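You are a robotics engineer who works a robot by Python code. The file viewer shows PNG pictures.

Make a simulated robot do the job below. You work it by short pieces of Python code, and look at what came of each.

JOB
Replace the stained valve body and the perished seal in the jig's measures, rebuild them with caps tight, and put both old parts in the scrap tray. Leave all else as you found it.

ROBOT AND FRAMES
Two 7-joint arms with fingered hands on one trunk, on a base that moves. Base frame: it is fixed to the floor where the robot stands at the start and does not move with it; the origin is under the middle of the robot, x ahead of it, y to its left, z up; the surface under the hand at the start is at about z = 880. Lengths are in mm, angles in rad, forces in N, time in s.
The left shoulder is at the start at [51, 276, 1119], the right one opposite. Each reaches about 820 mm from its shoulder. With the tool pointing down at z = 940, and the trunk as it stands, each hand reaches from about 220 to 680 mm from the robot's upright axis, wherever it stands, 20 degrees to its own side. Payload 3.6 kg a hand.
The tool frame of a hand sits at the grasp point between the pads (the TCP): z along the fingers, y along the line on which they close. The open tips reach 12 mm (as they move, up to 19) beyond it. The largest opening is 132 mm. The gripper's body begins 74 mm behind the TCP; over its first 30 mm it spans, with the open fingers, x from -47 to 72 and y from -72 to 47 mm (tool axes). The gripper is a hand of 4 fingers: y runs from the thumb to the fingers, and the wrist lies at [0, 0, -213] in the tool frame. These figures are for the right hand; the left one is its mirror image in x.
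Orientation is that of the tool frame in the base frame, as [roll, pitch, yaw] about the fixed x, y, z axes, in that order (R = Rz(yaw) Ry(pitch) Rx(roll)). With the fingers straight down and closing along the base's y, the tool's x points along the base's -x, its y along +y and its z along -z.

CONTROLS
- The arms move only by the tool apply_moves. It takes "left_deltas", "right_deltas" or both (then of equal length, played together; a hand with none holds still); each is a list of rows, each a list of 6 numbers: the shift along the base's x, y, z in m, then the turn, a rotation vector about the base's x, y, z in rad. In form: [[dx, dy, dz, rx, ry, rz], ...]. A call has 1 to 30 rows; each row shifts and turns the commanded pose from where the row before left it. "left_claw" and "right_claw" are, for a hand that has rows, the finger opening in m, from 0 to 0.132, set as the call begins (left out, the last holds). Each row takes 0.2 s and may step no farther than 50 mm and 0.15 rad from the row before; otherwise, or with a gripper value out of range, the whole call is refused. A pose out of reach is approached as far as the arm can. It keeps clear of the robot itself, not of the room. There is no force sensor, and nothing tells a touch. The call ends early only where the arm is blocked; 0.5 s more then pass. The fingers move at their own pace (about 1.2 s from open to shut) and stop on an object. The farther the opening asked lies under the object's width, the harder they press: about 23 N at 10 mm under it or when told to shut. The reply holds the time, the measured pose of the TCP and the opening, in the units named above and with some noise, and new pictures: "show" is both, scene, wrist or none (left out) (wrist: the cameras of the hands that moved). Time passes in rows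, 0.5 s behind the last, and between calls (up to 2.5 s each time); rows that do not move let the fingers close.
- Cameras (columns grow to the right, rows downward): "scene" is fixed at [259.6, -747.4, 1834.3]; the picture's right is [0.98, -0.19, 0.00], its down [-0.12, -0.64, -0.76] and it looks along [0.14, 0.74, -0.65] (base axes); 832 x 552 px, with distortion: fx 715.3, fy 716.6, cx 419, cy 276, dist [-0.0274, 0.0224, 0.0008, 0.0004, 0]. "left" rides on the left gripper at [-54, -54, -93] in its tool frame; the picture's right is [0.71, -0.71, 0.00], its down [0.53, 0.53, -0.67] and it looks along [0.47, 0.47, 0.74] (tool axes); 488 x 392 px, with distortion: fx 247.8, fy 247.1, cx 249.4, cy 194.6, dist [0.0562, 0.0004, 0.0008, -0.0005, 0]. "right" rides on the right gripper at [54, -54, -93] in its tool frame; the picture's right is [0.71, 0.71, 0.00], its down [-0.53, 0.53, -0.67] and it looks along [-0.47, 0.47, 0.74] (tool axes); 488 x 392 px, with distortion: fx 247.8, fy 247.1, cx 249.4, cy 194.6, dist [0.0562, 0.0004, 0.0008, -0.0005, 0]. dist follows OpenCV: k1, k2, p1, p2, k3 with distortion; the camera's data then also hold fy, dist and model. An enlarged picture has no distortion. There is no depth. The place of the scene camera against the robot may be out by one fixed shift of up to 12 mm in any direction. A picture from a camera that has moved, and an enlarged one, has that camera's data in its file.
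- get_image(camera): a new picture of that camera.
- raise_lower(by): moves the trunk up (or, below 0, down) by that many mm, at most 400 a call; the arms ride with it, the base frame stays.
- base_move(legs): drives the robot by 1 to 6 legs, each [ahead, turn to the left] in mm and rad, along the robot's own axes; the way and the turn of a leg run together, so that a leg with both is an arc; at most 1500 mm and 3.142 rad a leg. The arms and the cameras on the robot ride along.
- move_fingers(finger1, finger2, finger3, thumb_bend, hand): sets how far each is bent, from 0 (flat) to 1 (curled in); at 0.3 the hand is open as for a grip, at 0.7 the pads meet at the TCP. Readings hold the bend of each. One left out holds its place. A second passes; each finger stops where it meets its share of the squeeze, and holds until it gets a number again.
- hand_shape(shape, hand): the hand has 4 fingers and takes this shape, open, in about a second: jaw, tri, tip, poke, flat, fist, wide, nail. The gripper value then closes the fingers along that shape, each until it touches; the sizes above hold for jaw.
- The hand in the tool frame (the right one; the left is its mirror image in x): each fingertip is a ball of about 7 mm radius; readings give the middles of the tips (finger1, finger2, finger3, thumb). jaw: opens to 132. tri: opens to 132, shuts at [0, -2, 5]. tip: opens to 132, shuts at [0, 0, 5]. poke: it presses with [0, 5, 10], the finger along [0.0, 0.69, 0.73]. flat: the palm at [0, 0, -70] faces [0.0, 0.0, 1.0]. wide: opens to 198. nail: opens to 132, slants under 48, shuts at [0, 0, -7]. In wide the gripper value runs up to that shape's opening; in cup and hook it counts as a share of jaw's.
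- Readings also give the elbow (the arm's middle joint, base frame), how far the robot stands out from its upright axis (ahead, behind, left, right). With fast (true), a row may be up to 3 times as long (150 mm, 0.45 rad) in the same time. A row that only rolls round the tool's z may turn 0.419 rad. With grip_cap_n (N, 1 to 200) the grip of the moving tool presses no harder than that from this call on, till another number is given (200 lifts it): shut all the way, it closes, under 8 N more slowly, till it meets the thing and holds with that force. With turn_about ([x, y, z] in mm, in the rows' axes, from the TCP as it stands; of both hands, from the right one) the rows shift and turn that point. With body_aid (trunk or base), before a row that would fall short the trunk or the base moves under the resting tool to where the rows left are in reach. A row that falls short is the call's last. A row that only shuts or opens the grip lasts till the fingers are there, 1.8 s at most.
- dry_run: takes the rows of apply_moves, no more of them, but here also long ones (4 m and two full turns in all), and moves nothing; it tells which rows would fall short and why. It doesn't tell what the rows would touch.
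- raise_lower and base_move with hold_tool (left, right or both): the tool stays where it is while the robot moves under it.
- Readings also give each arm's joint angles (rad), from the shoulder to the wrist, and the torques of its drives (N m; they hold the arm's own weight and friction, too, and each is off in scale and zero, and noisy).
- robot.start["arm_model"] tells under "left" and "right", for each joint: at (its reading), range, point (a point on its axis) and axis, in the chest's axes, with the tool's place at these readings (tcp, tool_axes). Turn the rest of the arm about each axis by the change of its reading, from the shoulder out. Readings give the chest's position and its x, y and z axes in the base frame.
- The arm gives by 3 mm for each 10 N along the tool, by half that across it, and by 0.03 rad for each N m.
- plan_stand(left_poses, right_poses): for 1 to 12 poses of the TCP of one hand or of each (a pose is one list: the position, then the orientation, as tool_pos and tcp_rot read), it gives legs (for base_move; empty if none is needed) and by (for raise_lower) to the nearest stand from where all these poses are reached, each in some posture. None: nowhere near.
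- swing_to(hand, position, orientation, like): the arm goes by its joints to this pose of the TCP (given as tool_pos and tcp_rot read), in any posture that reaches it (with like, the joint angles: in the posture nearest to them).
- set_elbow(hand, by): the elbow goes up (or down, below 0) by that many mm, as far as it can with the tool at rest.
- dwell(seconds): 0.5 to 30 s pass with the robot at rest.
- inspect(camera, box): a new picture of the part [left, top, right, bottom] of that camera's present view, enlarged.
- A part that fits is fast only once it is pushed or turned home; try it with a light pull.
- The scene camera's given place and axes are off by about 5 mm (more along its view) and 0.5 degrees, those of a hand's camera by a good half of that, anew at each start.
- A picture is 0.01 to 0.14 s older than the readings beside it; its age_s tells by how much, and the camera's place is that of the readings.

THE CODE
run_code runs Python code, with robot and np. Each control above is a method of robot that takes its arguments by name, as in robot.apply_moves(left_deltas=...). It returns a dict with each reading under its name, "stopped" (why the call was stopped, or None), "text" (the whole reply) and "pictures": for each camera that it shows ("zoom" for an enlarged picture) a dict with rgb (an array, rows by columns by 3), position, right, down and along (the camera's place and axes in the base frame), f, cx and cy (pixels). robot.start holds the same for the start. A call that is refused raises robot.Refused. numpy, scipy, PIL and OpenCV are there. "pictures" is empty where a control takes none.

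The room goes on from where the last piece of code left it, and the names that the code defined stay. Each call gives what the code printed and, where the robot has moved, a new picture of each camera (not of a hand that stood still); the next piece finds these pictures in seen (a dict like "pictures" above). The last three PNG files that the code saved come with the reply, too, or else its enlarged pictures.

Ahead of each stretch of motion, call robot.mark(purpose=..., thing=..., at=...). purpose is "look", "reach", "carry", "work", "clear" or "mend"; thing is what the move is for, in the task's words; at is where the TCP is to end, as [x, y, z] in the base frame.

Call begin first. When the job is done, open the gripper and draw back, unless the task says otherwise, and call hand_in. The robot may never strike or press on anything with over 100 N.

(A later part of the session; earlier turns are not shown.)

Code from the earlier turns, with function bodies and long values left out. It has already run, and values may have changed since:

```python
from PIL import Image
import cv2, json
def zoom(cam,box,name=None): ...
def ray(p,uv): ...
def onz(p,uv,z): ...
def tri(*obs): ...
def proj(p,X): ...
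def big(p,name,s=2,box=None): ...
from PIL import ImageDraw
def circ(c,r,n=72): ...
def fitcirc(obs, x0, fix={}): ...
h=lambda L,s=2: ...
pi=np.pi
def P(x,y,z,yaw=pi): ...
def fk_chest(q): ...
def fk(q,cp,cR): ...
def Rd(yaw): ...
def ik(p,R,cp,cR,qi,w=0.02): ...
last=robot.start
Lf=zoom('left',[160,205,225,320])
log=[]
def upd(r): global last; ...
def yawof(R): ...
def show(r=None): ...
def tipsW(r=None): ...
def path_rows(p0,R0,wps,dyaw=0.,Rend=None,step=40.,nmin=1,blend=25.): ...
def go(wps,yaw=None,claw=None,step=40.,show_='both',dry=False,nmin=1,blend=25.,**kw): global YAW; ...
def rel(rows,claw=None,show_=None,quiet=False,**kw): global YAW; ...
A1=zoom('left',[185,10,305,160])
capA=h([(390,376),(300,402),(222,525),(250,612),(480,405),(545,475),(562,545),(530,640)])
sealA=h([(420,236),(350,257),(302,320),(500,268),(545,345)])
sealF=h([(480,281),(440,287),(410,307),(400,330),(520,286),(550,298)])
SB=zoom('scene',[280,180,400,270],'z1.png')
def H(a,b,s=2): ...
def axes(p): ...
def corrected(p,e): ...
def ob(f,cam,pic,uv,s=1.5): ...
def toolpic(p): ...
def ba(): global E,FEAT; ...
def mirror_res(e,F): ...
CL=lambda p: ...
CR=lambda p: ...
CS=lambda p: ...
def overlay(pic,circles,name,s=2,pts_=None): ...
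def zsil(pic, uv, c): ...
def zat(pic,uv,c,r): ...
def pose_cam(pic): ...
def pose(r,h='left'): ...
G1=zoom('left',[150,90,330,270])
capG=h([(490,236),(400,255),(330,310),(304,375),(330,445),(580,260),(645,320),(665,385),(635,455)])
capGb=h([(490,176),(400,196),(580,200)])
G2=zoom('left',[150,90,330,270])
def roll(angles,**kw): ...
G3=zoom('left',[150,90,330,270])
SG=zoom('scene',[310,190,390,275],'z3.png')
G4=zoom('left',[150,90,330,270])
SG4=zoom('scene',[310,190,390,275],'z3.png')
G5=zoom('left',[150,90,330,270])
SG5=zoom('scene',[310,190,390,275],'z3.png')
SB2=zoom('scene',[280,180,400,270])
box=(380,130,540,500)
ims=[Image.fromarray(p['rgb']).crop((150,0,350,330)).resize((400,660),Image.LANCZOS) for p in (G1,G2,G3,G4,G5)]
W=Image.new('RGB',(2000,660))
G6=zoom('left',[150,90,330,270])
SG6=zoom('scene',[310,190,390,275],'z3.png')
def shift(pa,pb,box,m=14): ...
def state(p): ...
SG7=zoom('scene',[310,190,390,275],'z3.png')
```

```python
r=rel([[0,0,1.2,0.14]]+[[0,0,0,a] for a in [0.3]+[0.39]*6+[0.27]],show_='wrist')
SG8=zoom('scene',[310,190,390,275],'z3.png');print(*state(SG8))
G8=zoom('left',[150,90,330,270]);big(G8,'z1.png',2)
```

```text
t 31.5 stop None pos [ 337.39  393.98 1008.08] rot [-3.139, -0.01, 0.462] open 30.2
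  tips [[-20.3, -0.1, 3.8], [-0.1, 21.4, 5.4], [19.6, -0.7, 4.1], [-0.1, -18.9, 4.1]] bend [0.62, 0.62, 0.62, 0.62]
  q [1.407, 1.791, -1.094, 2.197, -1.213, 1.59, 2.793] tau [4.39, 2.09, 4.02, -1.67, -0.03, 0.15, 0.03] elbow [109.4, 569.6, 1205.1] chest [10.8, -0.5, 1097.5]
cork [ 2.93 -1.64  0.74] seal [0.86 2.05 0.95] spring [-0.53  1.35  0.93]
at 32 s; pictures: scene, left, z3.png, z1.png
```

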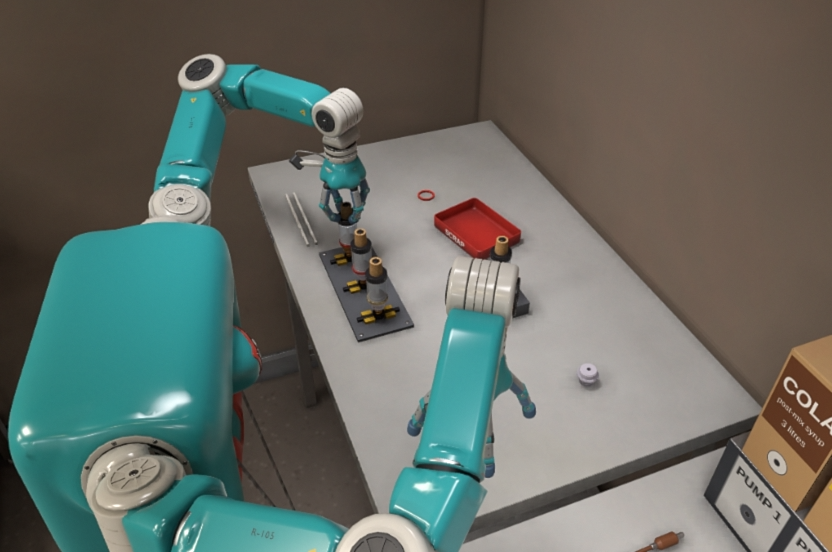

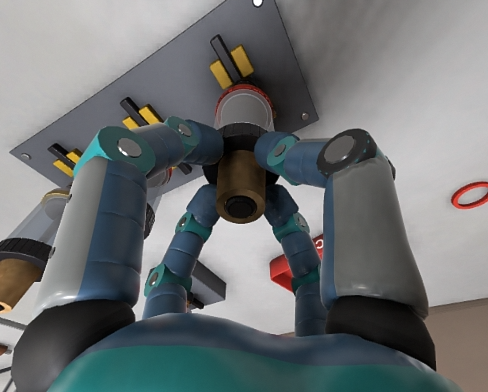

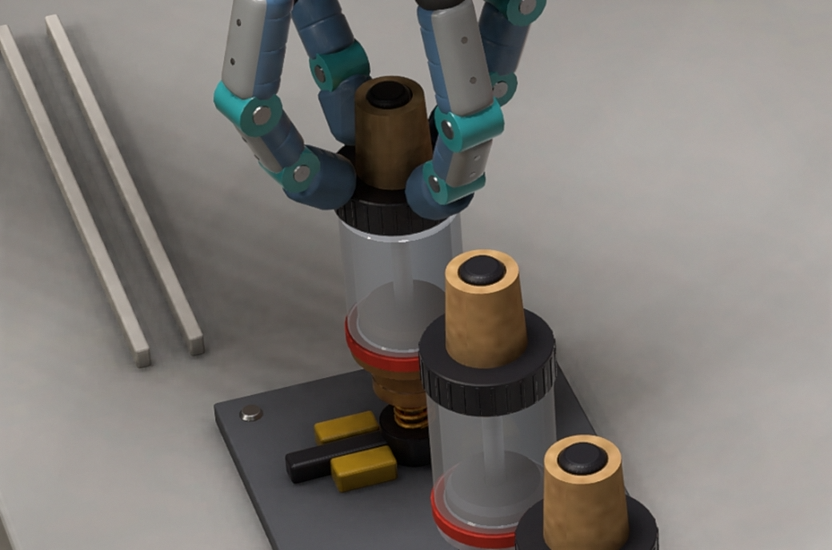

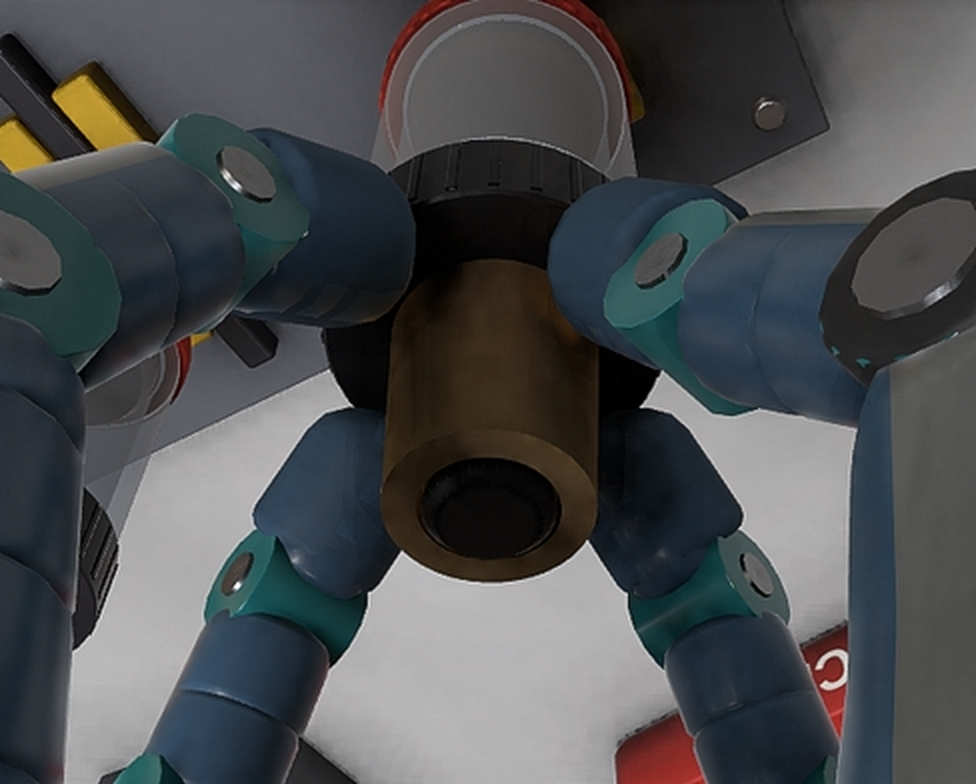

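```python
r5=[l for l in log if abs(l['time']-15.8)<0.06][0]
p5,R5=pose_cam(G5)
tl=np.array([[-33.9,0,5],[0,33.9,5],[33.9,0,5],[0,-33.9,5]])
def ballov(pic,cs,name,s=3,box=None,cols=[(0,255,0),(255,0,255),(255,255,0)]):
    im=Image.fromarray(pic['rgb']);im=im.resize((int(im.width*s),int(im.height*s)),Image.LANCZOS).point(lambda v:255*(v/255)**0.7);d=ImageDraw.Draw(im)
    for k,C in enumerate(cs):
        for X in C:
            v=X-pic['position'];v/=np.linalg.norm(v);a=np.cross(v,[0,0,1]);a/=np.linalg.norm(a);b=np.cross(v,a)
            t=np.linspace(0,2*pi,50)[:,None];uv=(proj(pic,X+7*(a*np.cos(t)+b*np.sin(t)))+.5)*s-.5
            for u,w in uv: d.ellipse([u-1,w-1,u+1,w+1],fill=cols[k])
    if box: im=im.crop([int(b*s) for b in box])
    im.save(name)
W5=p5+tl@R5.T
ballov(CS(SG5),[W5,W5+[0,0,4]],'z1.png',3,(200,60,620,300))
ballov(CL(G5),[W5,W5+[0,0,4]],'z2.png',2.5)
```

```text
at 32 s; pictures: z1.png, z2.png
```

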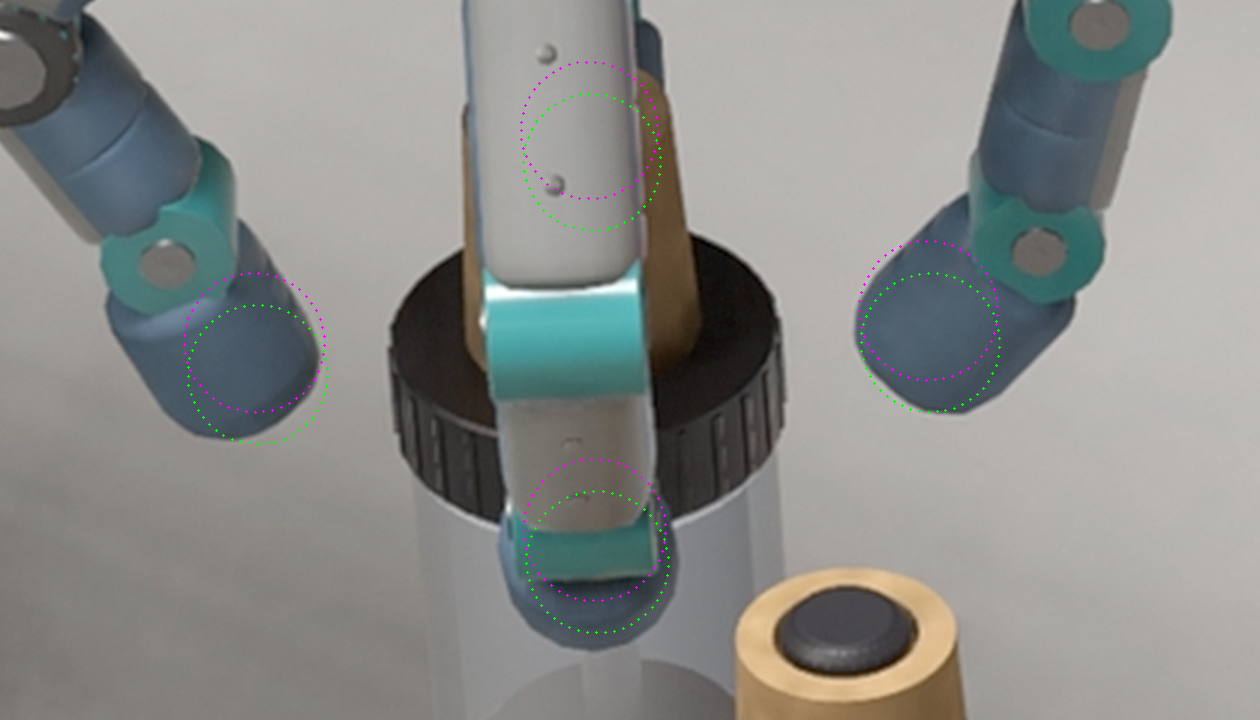

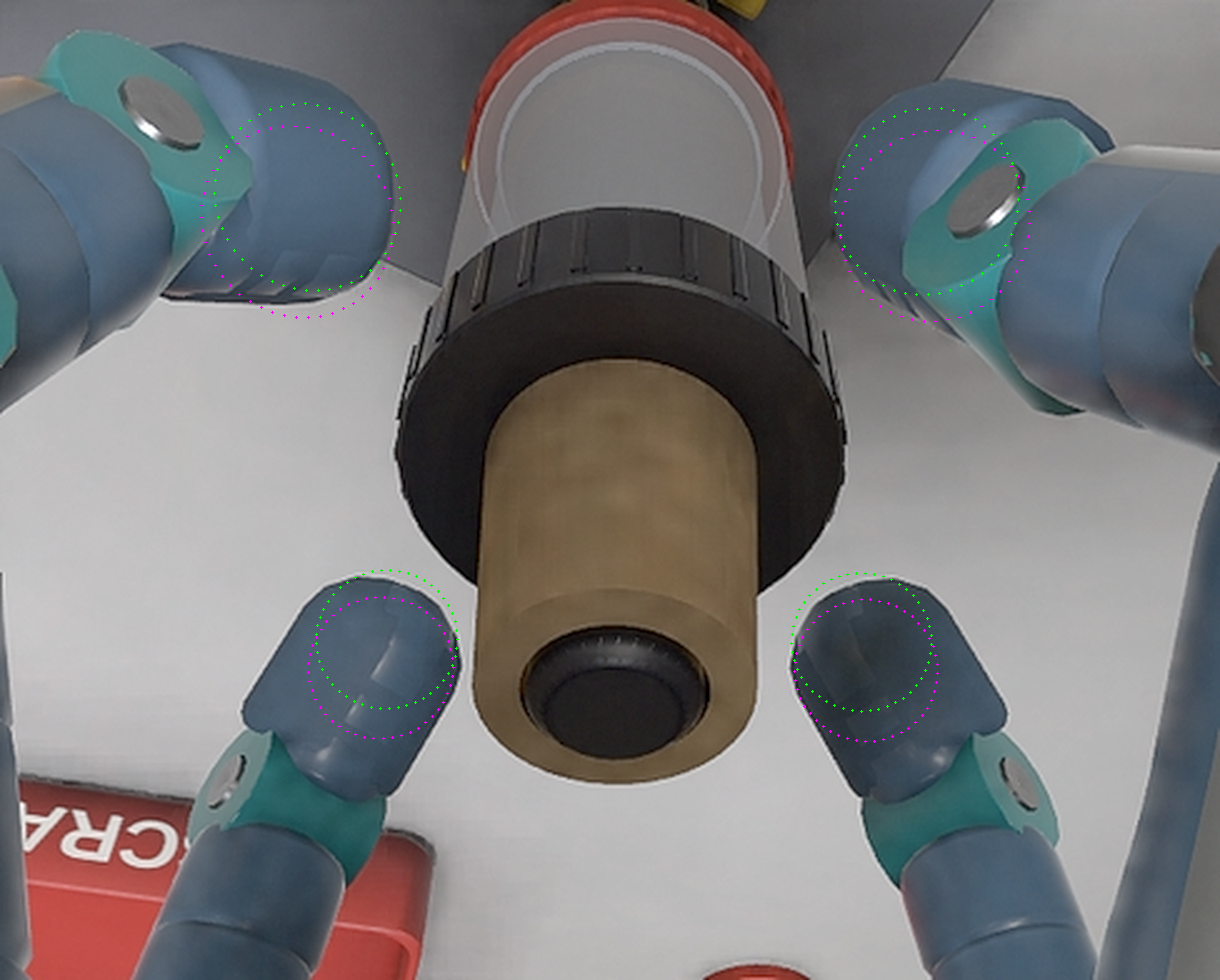

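```python
KNOWN=[('S',SG5,(200+245/3,60+358/3),W5[3],2.5),('S',SG5,(200+932/3,60+328/3),W5[1],2.5),('S',SG5,(200+592/3,60+560/3),W5[0],2.5),
 ('L',G5,H(296,203,2.5),W5[0],2.5),('L',G5,H(938,210,2.5),W5[3],2.5),('L',G5,H(380,655,2.5),W5[1],2),('L',G5,H(868,657,2.5),W5[2],2)]
ba()
ballov(CL(G5),[W5],'z2.png',2.5)
cF=FEAT['corkF'][:2];cN=FEAT['corkN'][:2]
for nm,obs,x0 in [('cap top',[(CL(A1),capA),(CL(G1),capG)],[*cF,997,19.5]),('cap bot',[(CL(G1),capGb)],[*cF,987,19.5]),('seal top',[(CL(A1),sealA),(CL(Lf),sealF)],[*cF,937,19.5])]:
    print(nm,fitcirc(obs,x0,{0:cF[0],1:cF[1]} if nm!='cap bot' else {0:cF[0],1:cF[1],3:19.3}))
```

```text
cost 35.487921471998746 n 180
L [3.1  2.16 5.31] [ 0.29  0.18 -0.3 ] +- [0.38 0.42 0.67] [0.15 0.14 0.12]
R [ 1.33  0.74 -1.51] [-0.2  -0.05  0.22] +- [2.34 2.01 2.62] [0.22 0.22 0.23]
S [7.36 2.25 9.01] [-0.29 -0.17 -0.15] +- [3.86 3.77 4.85] [0.16 0.16 0.15]
body [702.53   4.09 907.48] [4.01 5.06 6.43]
cFL [275.96 427.85 887.09] [0.65 0.96 1.26]
cFR [382.03 447.71 887.13] [0.63 0.71 1.26]
corkF [ 337.62  394.35 1022.17] [0.47 0.58 0.66]
corkM [ 354.12  306.45 1022.07] [0.5  0.53 0.61]
corkN [ 370.72  217.68 1022.13] [0.61 0.69 0.67]
rodA [254.69 460.08 887.65] [0.71 1.26 1.5 ]
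rodA2 [218.23 654.51 887.63] [1.08 2.36 1.55]
rodB [271.93 463.73 887.65] [0.7  1.29 1.5 ]
sFL [286.96 420.14 889.23] [0.51 0.61 0.87]
sFR [374.48 436.81 889.22] [0.61 0.64 0.94]
sNL [332.82 174.97 889.25] [0.66 0.89 0.84]
sNR [421.23 191.67 889.21] [0.81 1.06 0.92]
spareseal [535.61 599.4  882.91] [1.39 1.57 1.65]
yF1 [319.   381.29 895.22] [0.59 0.71 0.93]
yF2 [315.1  400.06 895.24] [0.51 0.58 0.94]
yN1 [352.4  205.19 895.25] [0.62 0.77 0.95]
yN2 [348.66 223.96 895.26] [0.67 1.17 1.03]
yN3 [392.15 213.16 895.33] [0.63 0.79 1.01]
cap top (array([337.62, 394.35, 997.71,  18.93]), 0.57)
cap bot (array([337.62, 394.35, 987.3 ,  19.3 ]), 0.05)
seal top (array([337.62, 394.35, 936.91,  18.86]), 0.69)
at 32 s; pictures: z2.png
```

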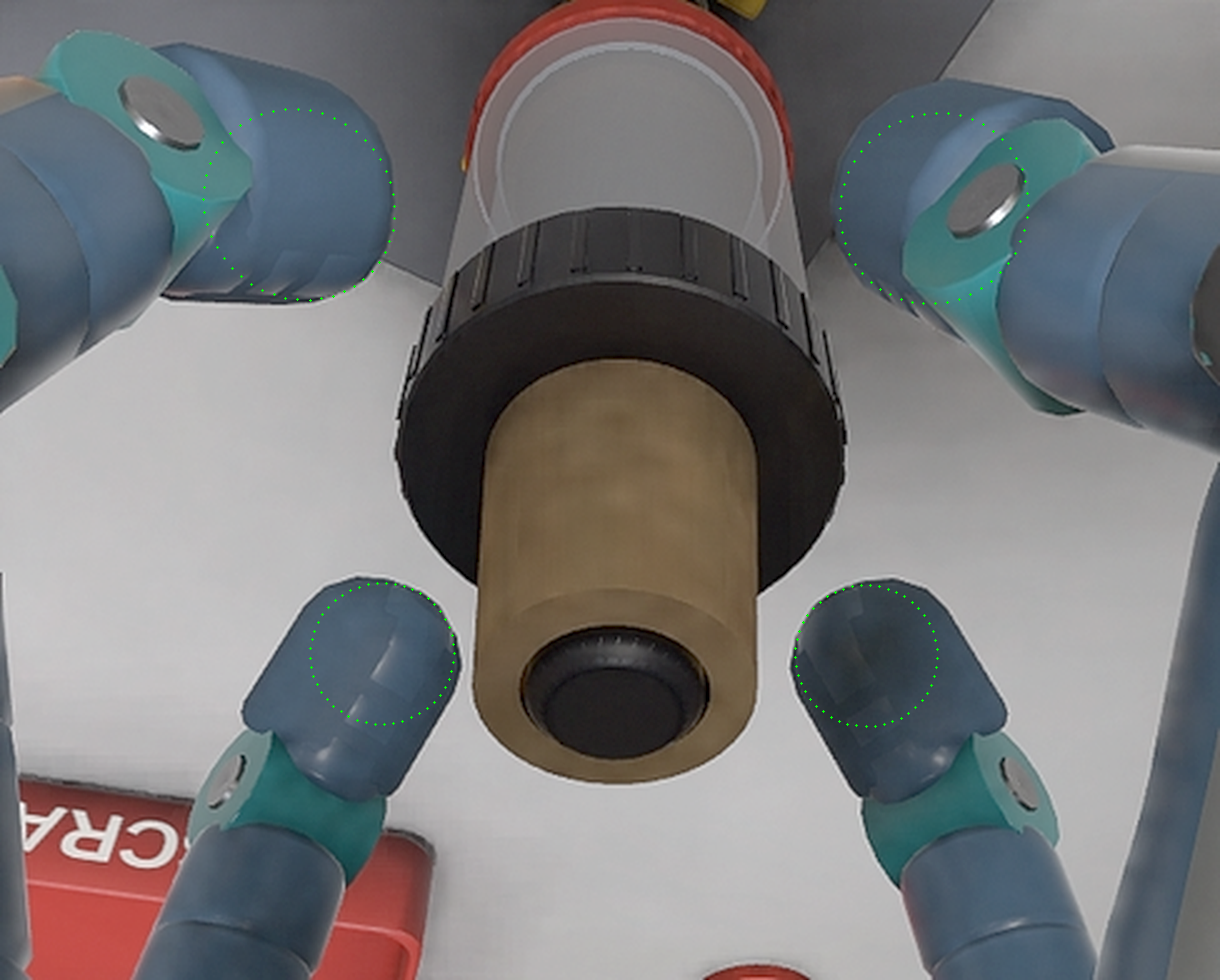

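```python
robot.mark(purpose='mend',thing='grip on the cap of the stained measure',at=[337.5,394.3,997.5])
rel([[0,0,0]],claw=52,quiet=True)
p,R=pose(last);print(p)
r=rel([[(337.5-p[0])/2,(394.3-p[1])/2,(997.5-p[2])/2,-0.14]]*2+[[0,0,0,-0.38]]*6+[[0,0,0,-0.2]],show_='wrist')
SG9=zoom('scene',[310,190,390,275],'z3.png');print(*state(SG9))
G9=zoom('left',[150,90,330,270]);big(G9,'z1.png',2)
```

```text
[ 337.1  393.  1005.9]
t 35.3 stop None pos [336.1  395.43 998.29] rot [3.135, -0.001, -2.309] open 52.4
  tips [[-33.2, -0.8, 4.8], [-0.3, 32.9, 5.3], [32.8, -0.6, 4.4], [0.3, -33.1, 5.9]] bend [0.54, 0.54, 0.54, 0.54]
  q [1.244, 1.775, -0.96, 2.196, -1.236, 1.585, 0.024] tau [6.26, 4.64, 5.68, -2.53, -0.07, 0.0, 0.05] elbow [110.8, 575.2, 1199.9] chest [11.7, -0.8, 1100.8]
cork [ 0.26 -3.64  0.95] seal [1.44 0.55 0.95] spring [0.29 0.62 0.95]
at 35 s; pictures: scene, left, z3.png, z1.png
```

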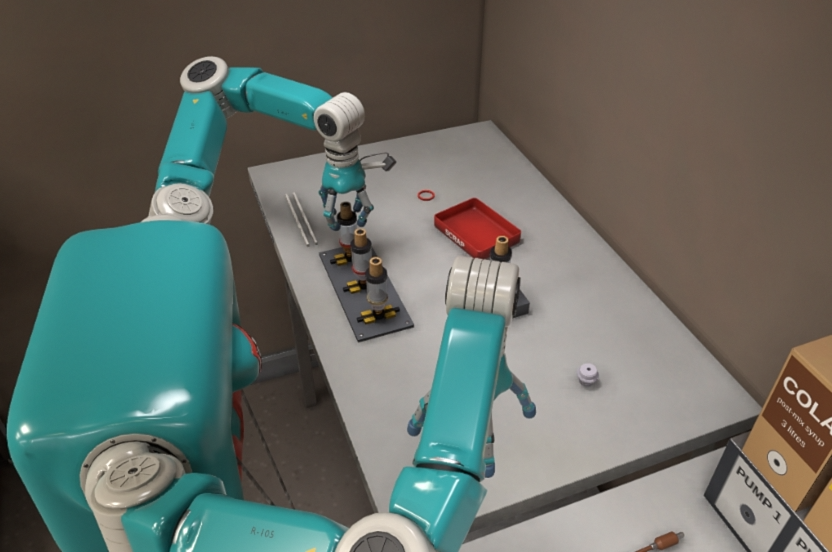

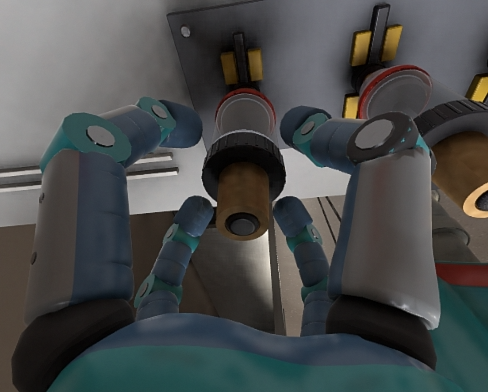

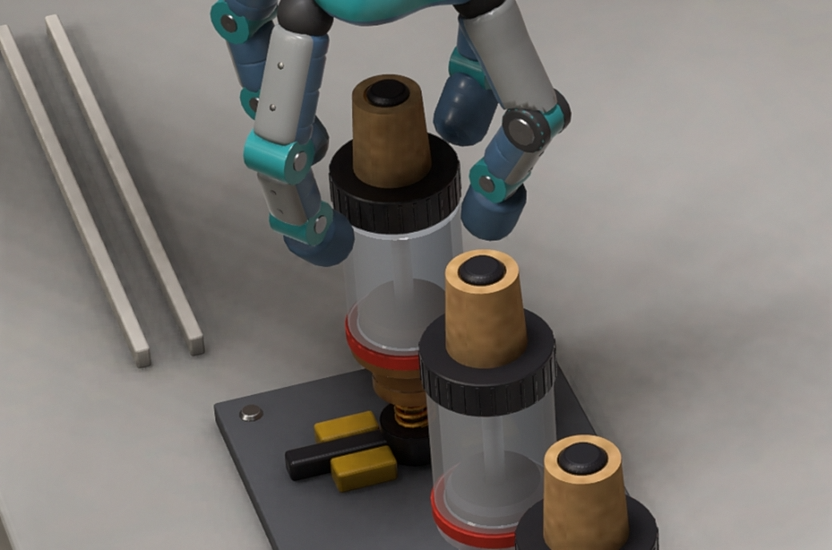

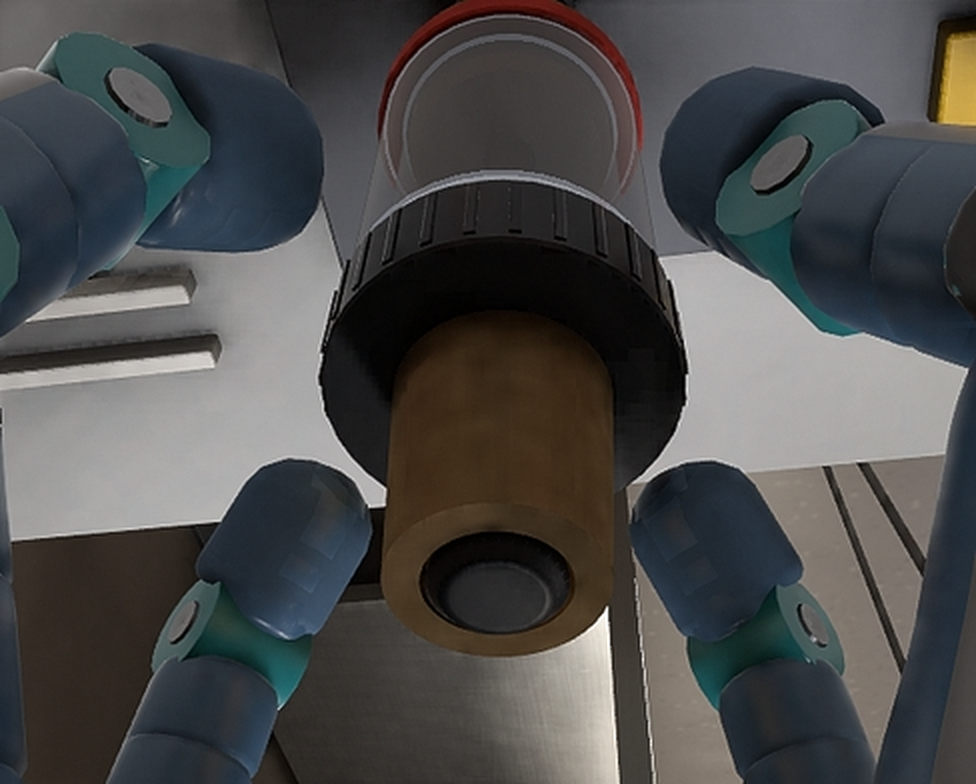

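```python
robot.mark(purpose='work',thing='cap of the measure with the stained valve body',at=[337.5,394.3,1003])
rel([[1.2,-0.9,-0.5],[0,0,0],[0,0,0]],claw=0,grip_cap_n=8)
r=rel([[0,0,0.3,0.14],[0,0,0.7,0.14],[0,0,1.5,0.14],[0,0,2.5,0.14]],show_='wrist')
SG10=zoom('scene',[310,190,390,275],'z3.png');print(*state(SG10))
G10=zoom('left',[150,90,330,270]);big(G10,'z1.png',2)
```

```text
t 36.4 stop None pos [338.8 394.5 997.6] rot [3.137, -0.002, -2.303] open 33.6
  tips [[-23.9, -0.3, 6.1], [-1.1, 25.1, 6.6], [25.8, 0.1, 5.1], [-0.4, -25.6, 5.5]] bend [0.59, 0.58, 0.59, 0.6]
  q [1.244, 1.77, -0.96, 2.194, -1.237, 1.585, 0.031] tau [6.27, 4.77, 4.91, -2.08, -0.27, -0.01, -0.04] elbow [114.6, 569.7, 1202.4] chest [11.5, -0.8, 1100.8]
t 37.6 stop None pos [ 338.    394.04 1001.39] rot [-3.141, -0.001, -1.741] open 34.0
  tips [[-23.4, 1.0, 4.8], [0.5, 24.9, 5.5], [24.5, 0.3, 5.0], [-0.1, -22.8, 5.3]] bend [0.6, 0.59, 0.6, 0.6]
  q [1.25, 1.772, -0.951, 2.19, -1.23, 1.592, 0.593] tau [7.13, 3.93, 5.04, -2.63, -0.23, 0.05, 0.03] elbow [110.2, 571.4, 1200.0] chest [11.4, -0.7, 1100.8]
cork [ 14.   -14.     0.38] seal [  0.84 -10.64   0.87] spring [ -0.84 -10.62   0.94]
at 38 s; pictures: scene, left, z3.png, z1.png
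```

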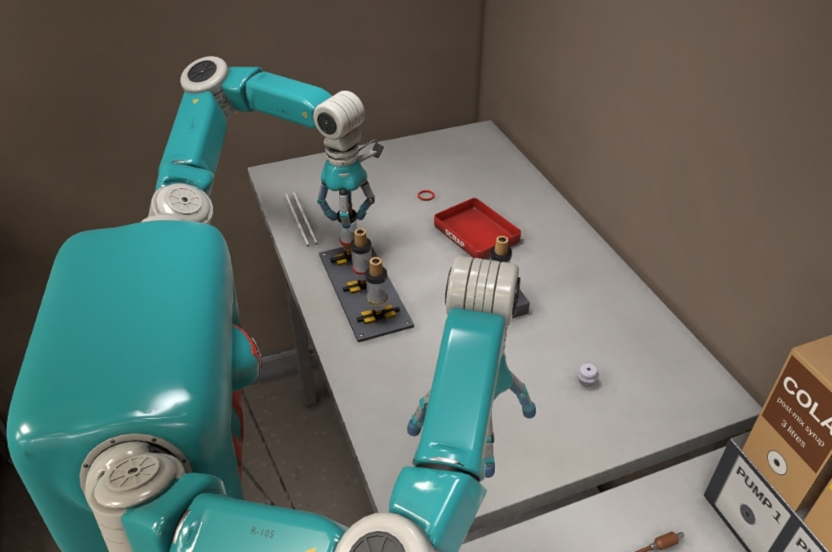

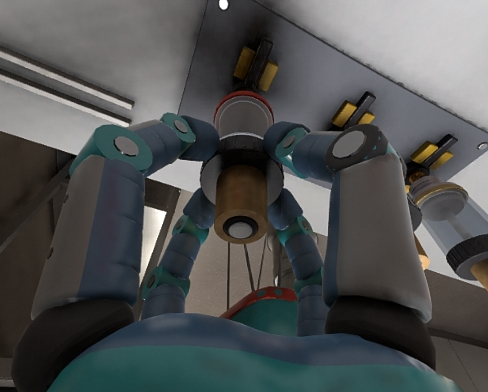

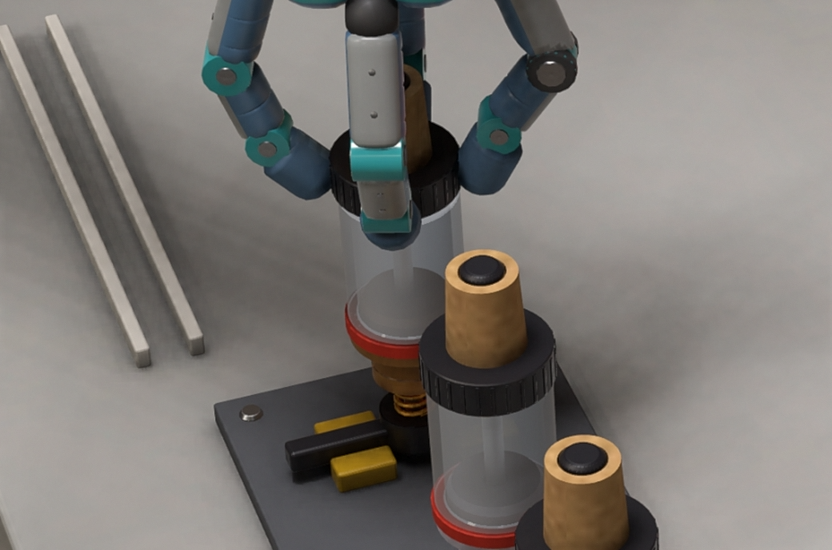

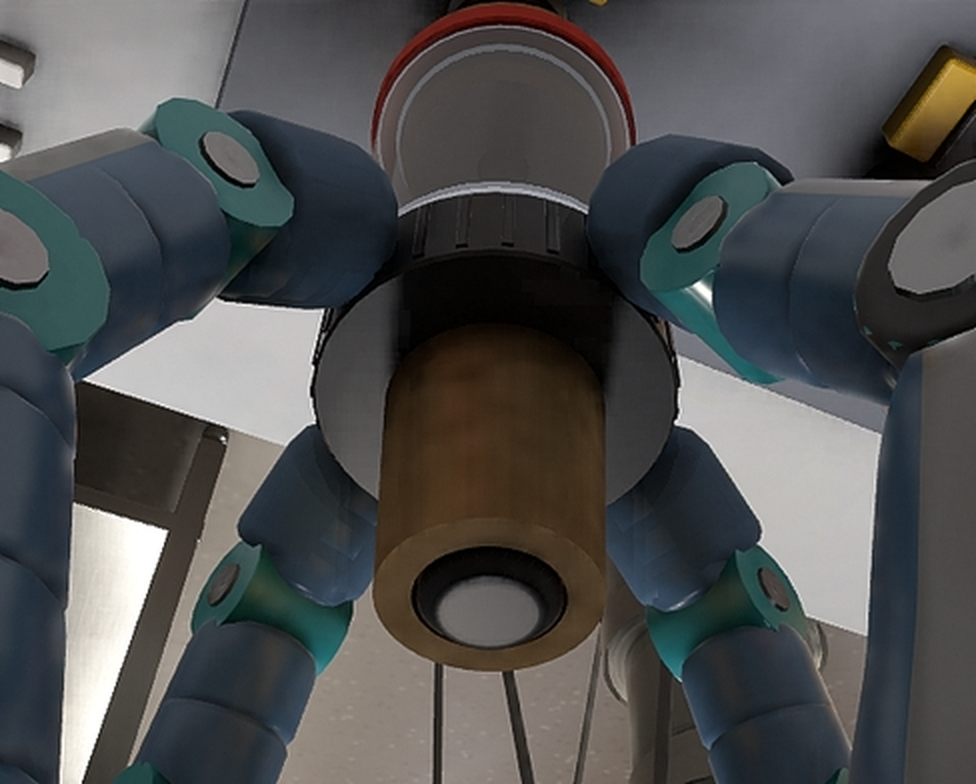

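```python
r=rel([[0,0,-1.8,0.14]]+[[0,0,0,a] for a in [0.3]+[0.39]*4+[0.2]],show_='wrist')
SG11=zoom('scene',[310,190,390,275],'z3.png');print(*state(SG11))
G11=zoom('left',[150,90,330,270]);big(G11,'z1.png',2)
```

```text
t 39.5 stop None pos [ 338.29  394.42 1000.12] rot [3.141, 0.003, 0.458] open 33.3
  tips [[-23.4, 1.0, 4.8], [-0.1, 23.9, 5.7], [24.5, 0.3, 5.0], [-0.1, -22.8, 5.3]] bend [0.6, 0.59, 0.6, 0.6]
  q [1.288, 1.777, -1.007, 2.196, -1.234, 1.576, 2.787] tau [6.15, 4.47, 5.22, -2.12, -0.06, 0.01, -0.03] elbow [109.0, 575.9, 1205.6] chest [9.8, -0.8, 1102.5]
cork [  8.95 -11.38   0.9 ] seal [ 4.62 -5.05  0.94] spring [ 0.63 -5.13  0.96]
at 40 s; pictures: scene, left, z3.png, z1.png
```

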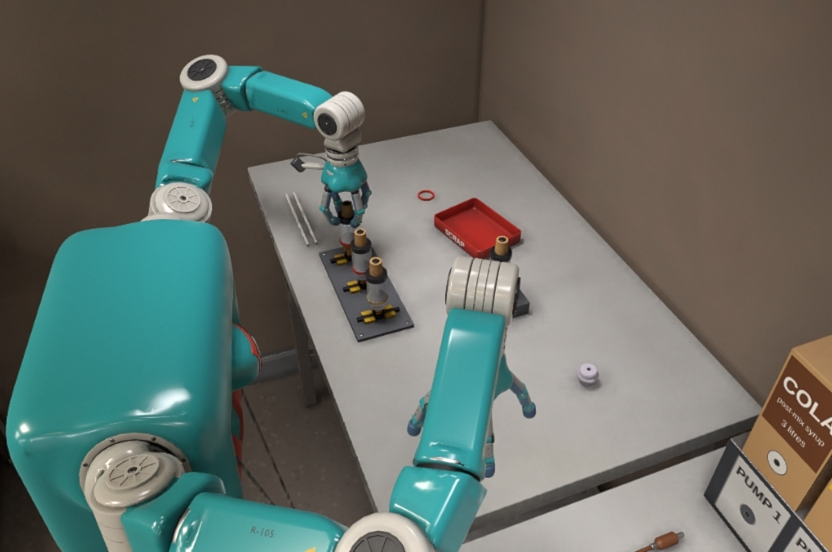

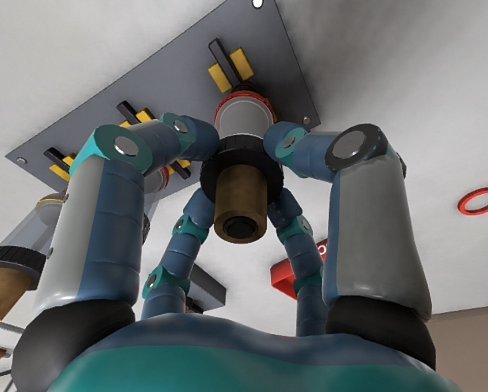

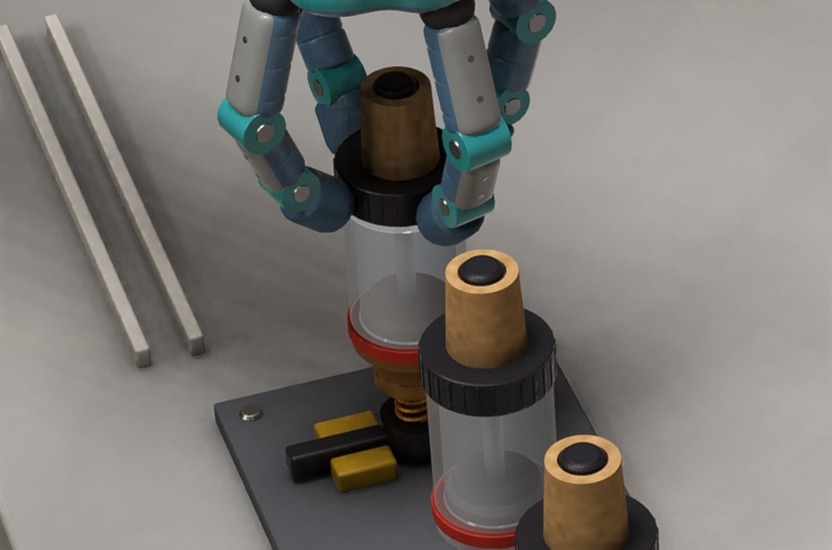

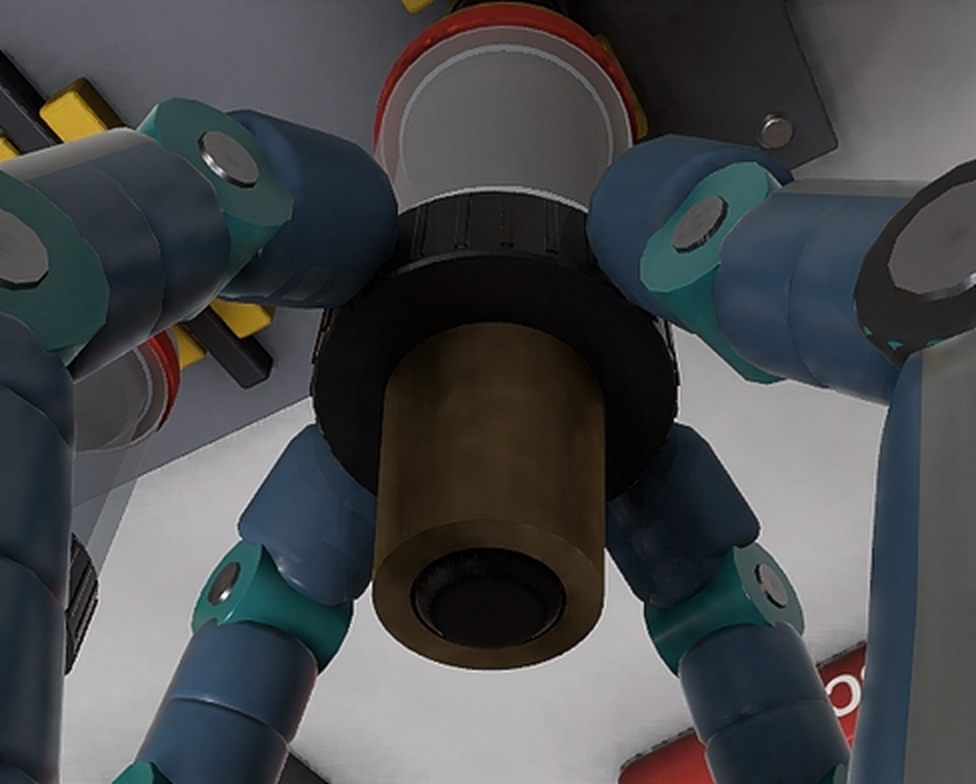

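```python
robot.mark(purpose='work',thing='cap of the measure with the stained valve body',at=[337.5,394.3,1002])
rel([[-0.7,0,-1.8]],quiet=True)
rel([[0,0,0]],claw=50,quiet=True)
roll([-0.2]+[-0.4]*13+[-0.2],quiet=True)
rel([[0,0,0],[0,0,0]],claw=0,quiet=True)
r=rel([[0,0,2.5,0.14]]+[[0,0,0,a] for a in [0.3]+[0.39]*5+[0.25]],show_='wrist')
SG12=zoom('scene',[310,190,390,275],'z3.png');print(*state(SG12))
```

```text
t 48.5 stop None pos [ 338.03  394.72 1000.23] rot [-3.138, -0.002, -2.502] open 33.7
  tips [[-24.3, 0.7, 5.0], [0.6, 25.0, 5.8], [23.3, -0.3, 5.1], [-0.3, -22.6, 5.4]] bend [0.6, 0.59, 0.6, 0.6]
  q [1.171, 1.768, -0.876, 2.19, -1.234, 1.593, -0.169] tau [5.84, 4.66, 5.38, -2.72, -0.3, 0.06, 0.04] elbow [111.2, 573.6, 1198.0] chest [10.8, 0.2, 1102.4]
cork [  2.   -14.     0.73] seal [ 2.43 -8.11  0.91] spring [ 1.9  -6.49  0.93]
at 48 s; pictures: scene, left, z3.png
```

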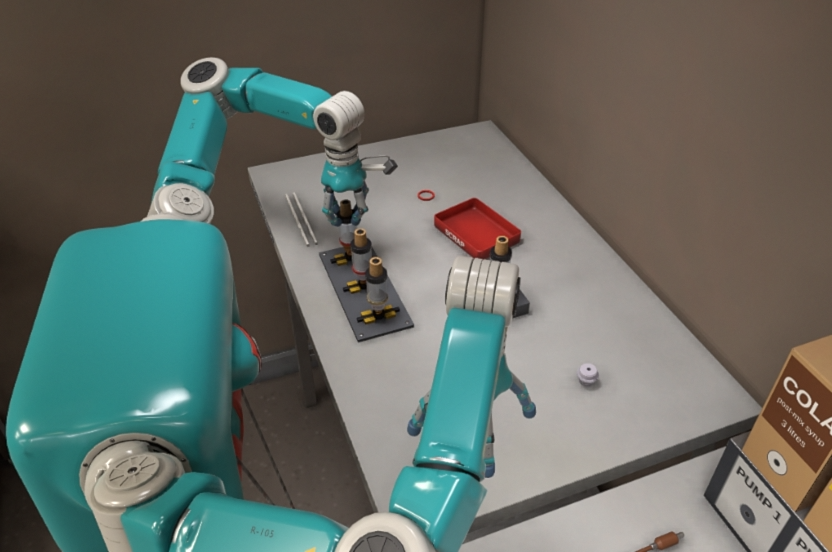

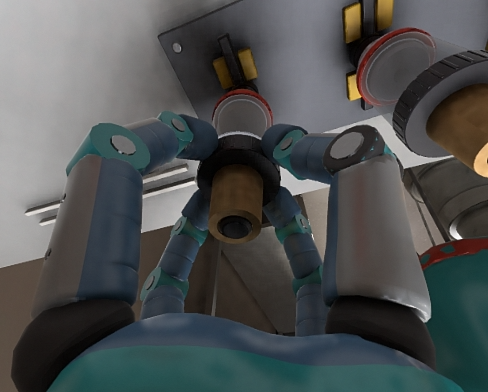

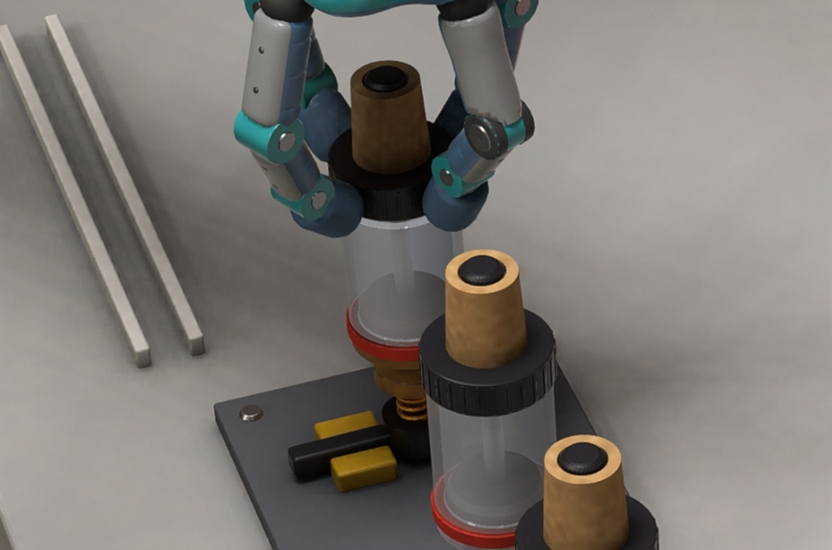

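```python
G12=zoom('left',[150,90,330,270]);big(G12,'z1.png',2)
big(SG12,'z2.png',4,(300,40,500,260))
print(shift(SG,SG12,(358,80,418,125),m=25))
print(robot.get_image(camera='right')['pictures']['right']['position'])
Rr=zoom('right',[408,200,488,330]);big(Rr,'z3.png',2)
```

```text
[ -0.99 -17.36   0.97]
[ 379.9 -263.7 1198.6]
at 48 s; pictures: z1.png, z2.png, z3.png
```

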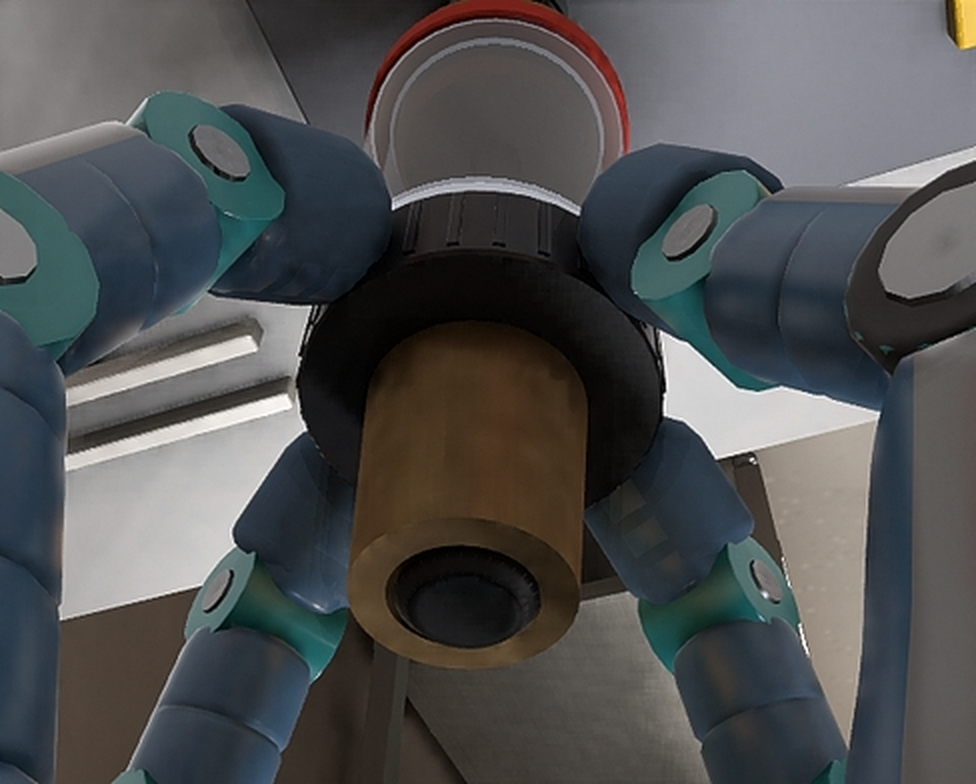

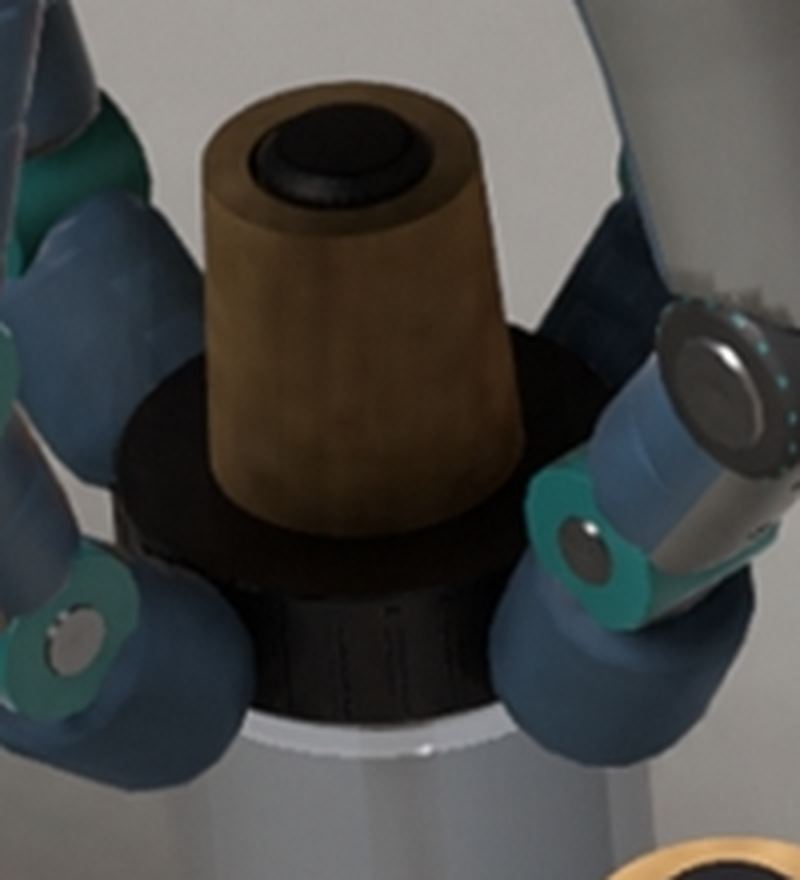

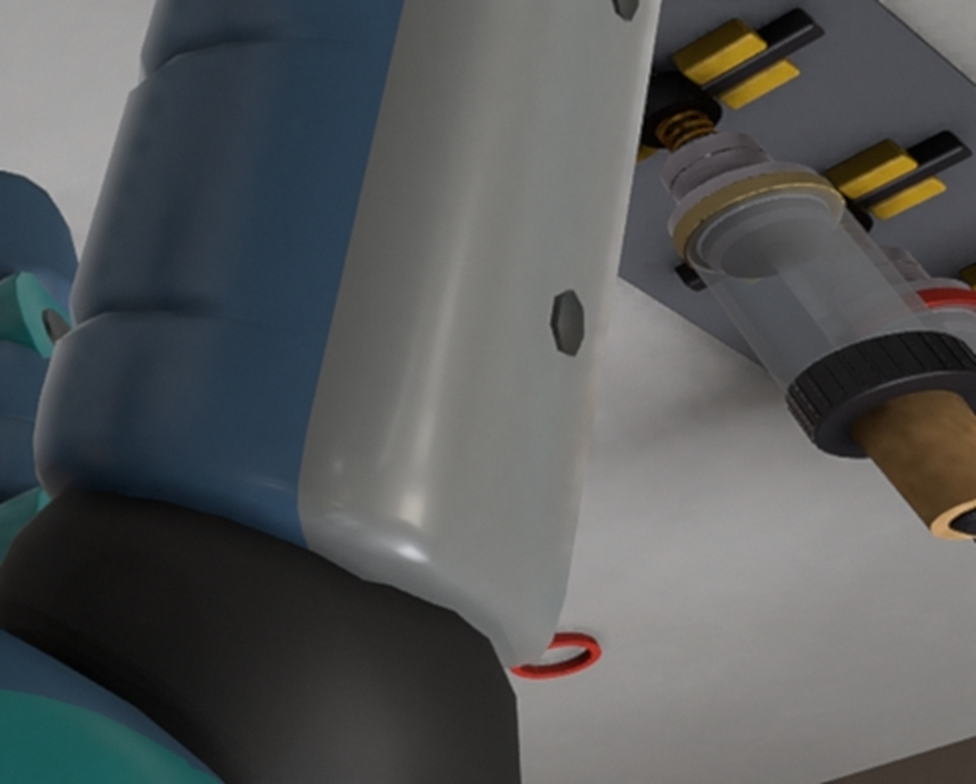

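```python
def state(p): return 'cork',shift(SG,p,(358,80,418,125),25),'seal',shift(SG,p,(345,335,412,385)),'spring',shift(SG,p,(385,400,425,435))
r=roll([0.2]+[0.39]*6+[0.28,0.15],show_='wrist')
SG13=zoom('scene',[310,190,390,275],'z3.png');print(*state(SG13))
```

```text
t 50.6 stop None pos [ 338.76  394.87 1000.17] rot [-3.14, 0.002, 0.47] open 33.7
  tips [[-24.3, 0.7, 5.0], [0.6, 25.0, 5.8], [23.3, -0.3, 5.1], [-0.3, -22.6, 5.4]] bend [0.6, 0.59, 0.6, 0.6]
  q [1.26, 1.775, -0.969, 2.192, -1.232, 1.588, 2.803] tau [7.22, 3.86, 5.61, -2.48, -0.17, 0.11, -0.01] elbow [109.4, 574.4, 1203.4] chest [11.2, 0.6, 1100.5]
cork [ 7.19 -9.05  0.86] seal [ 4.55 -2.06  0.96] spring [ 0.7  -3.55  0.93]
at 51 s; pictures: scene, left, z3.png
```

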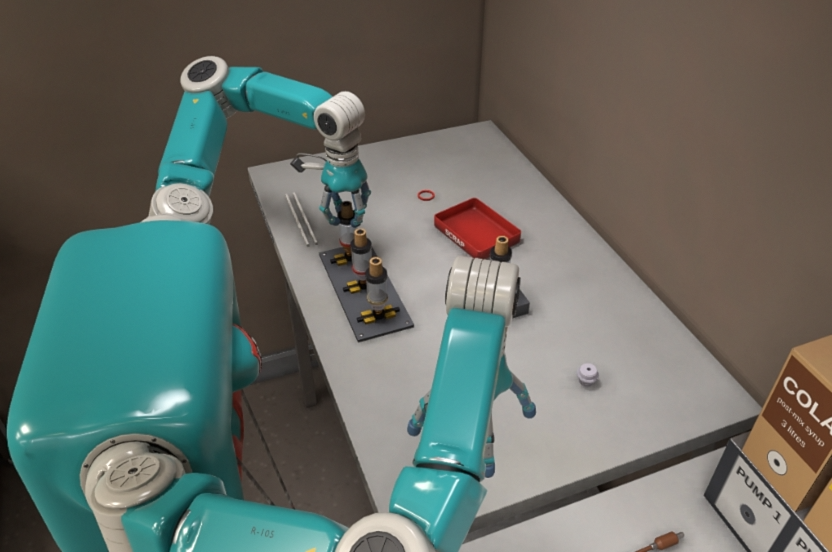

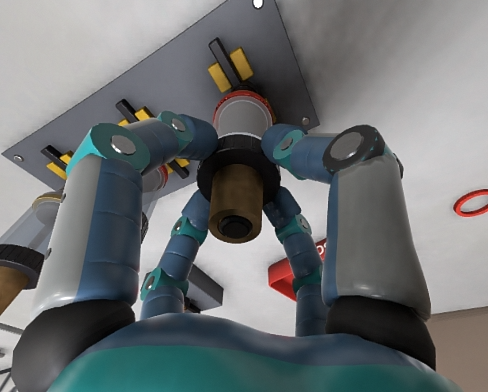

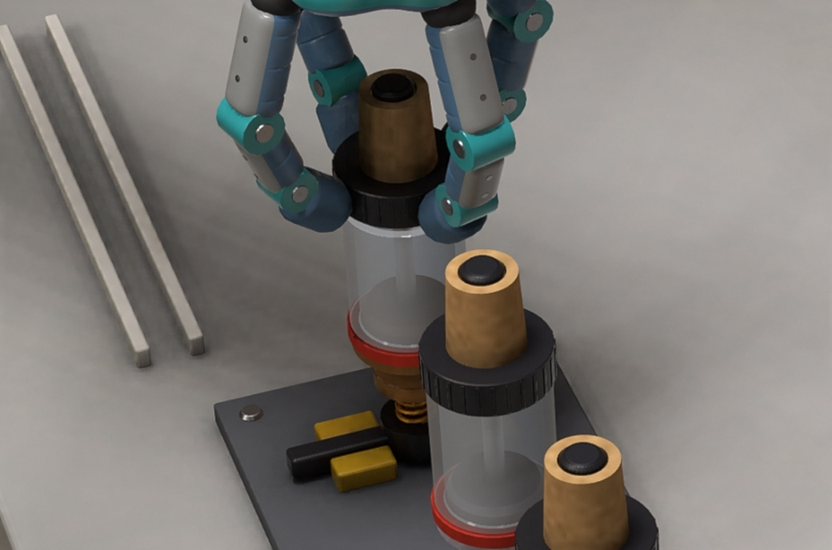

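```python
rel([[-0.8,-0.4,-1.0]],quiet=True)
rel([[0,0,0]],claw=50,quiet=True)
r=rel([[0,0,1.0,-0.14]]+[[0,0,0,a] for a in [-0.3]+[-0.41]*12+[-0.25]],show_='wrist')
G14=zoom('left',[150,90,330,270]);big(G14,'z1.png',2)
SG14=zoom('scene',[310,190,390,275],'z2.png');print(*state(SG14))
rel([[0,0,0],[0,0,0]],claw=0,quiet=True)
r=rel([[0,0,2.8,0.14]]+[[0,0,0,a] for a in [0.3]+[0.39]*5+[0.25]],show_='wrist')
SG15=zoom('scene',[310,190,390,275],'z3.png');print(*state(SG15))
```

```text
t 55.6 stop None pos [ 337.62  393.09 1001.86] rot [-3.14, -0.001, 1.138] open 50.0
  tips [[-31.5, -0.6, 5.1], [0.3, 31.8, 5.3], [31.6, -0.1, 4.4], [0.1, -32.1, 4.6]] bend [0.55, 0.55, 0.55, 0.55]
  q [1.19, 1.766, -0.88, 2.192, -1.23, 1.607, -2.805] tau [6.01, 4.41, 5.35, -2.31, -0.14, 0.16, 0.05] elbow [109.3, 575.3, 1198.0] chest [9.9, 0.6, 1099.1]
cork [ 2.93 -6.61  0.81] seal [0.78 0.79 0.94] spring [-0.21  0.85  0.97]
t 59.0 stop None pos [ 336.88  393.34 1003.16] rot [-3.14, -0.001, -2.5] open 34.4
  tips [[-24.1, 0.1, 5.1], [0.1, 24.0, 4.9], [22.4, -0.1, 5.4], [0.1, -23.2, 5.4]] bend [0.6, 0.6, 0.6, 0.6]
  q [1.276, 1.778, -0.97, 2.194, -1.22, 1.593, -0.168] tau [5.65, 4.39, 5.7, -2.15, -0.16, -0.06, 0.06] elbow [108.5, 573.1, 1202.8] chest [11.8, 0.5, 1099.9]
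cork [ -0.16 -14.82   0.97] seal [ 0.1  -4.74  0.93] spring [-1.38 -4.54  0.94]
at 59 s; pictures: scene, left, z1.png, z2.png, z3.png
```

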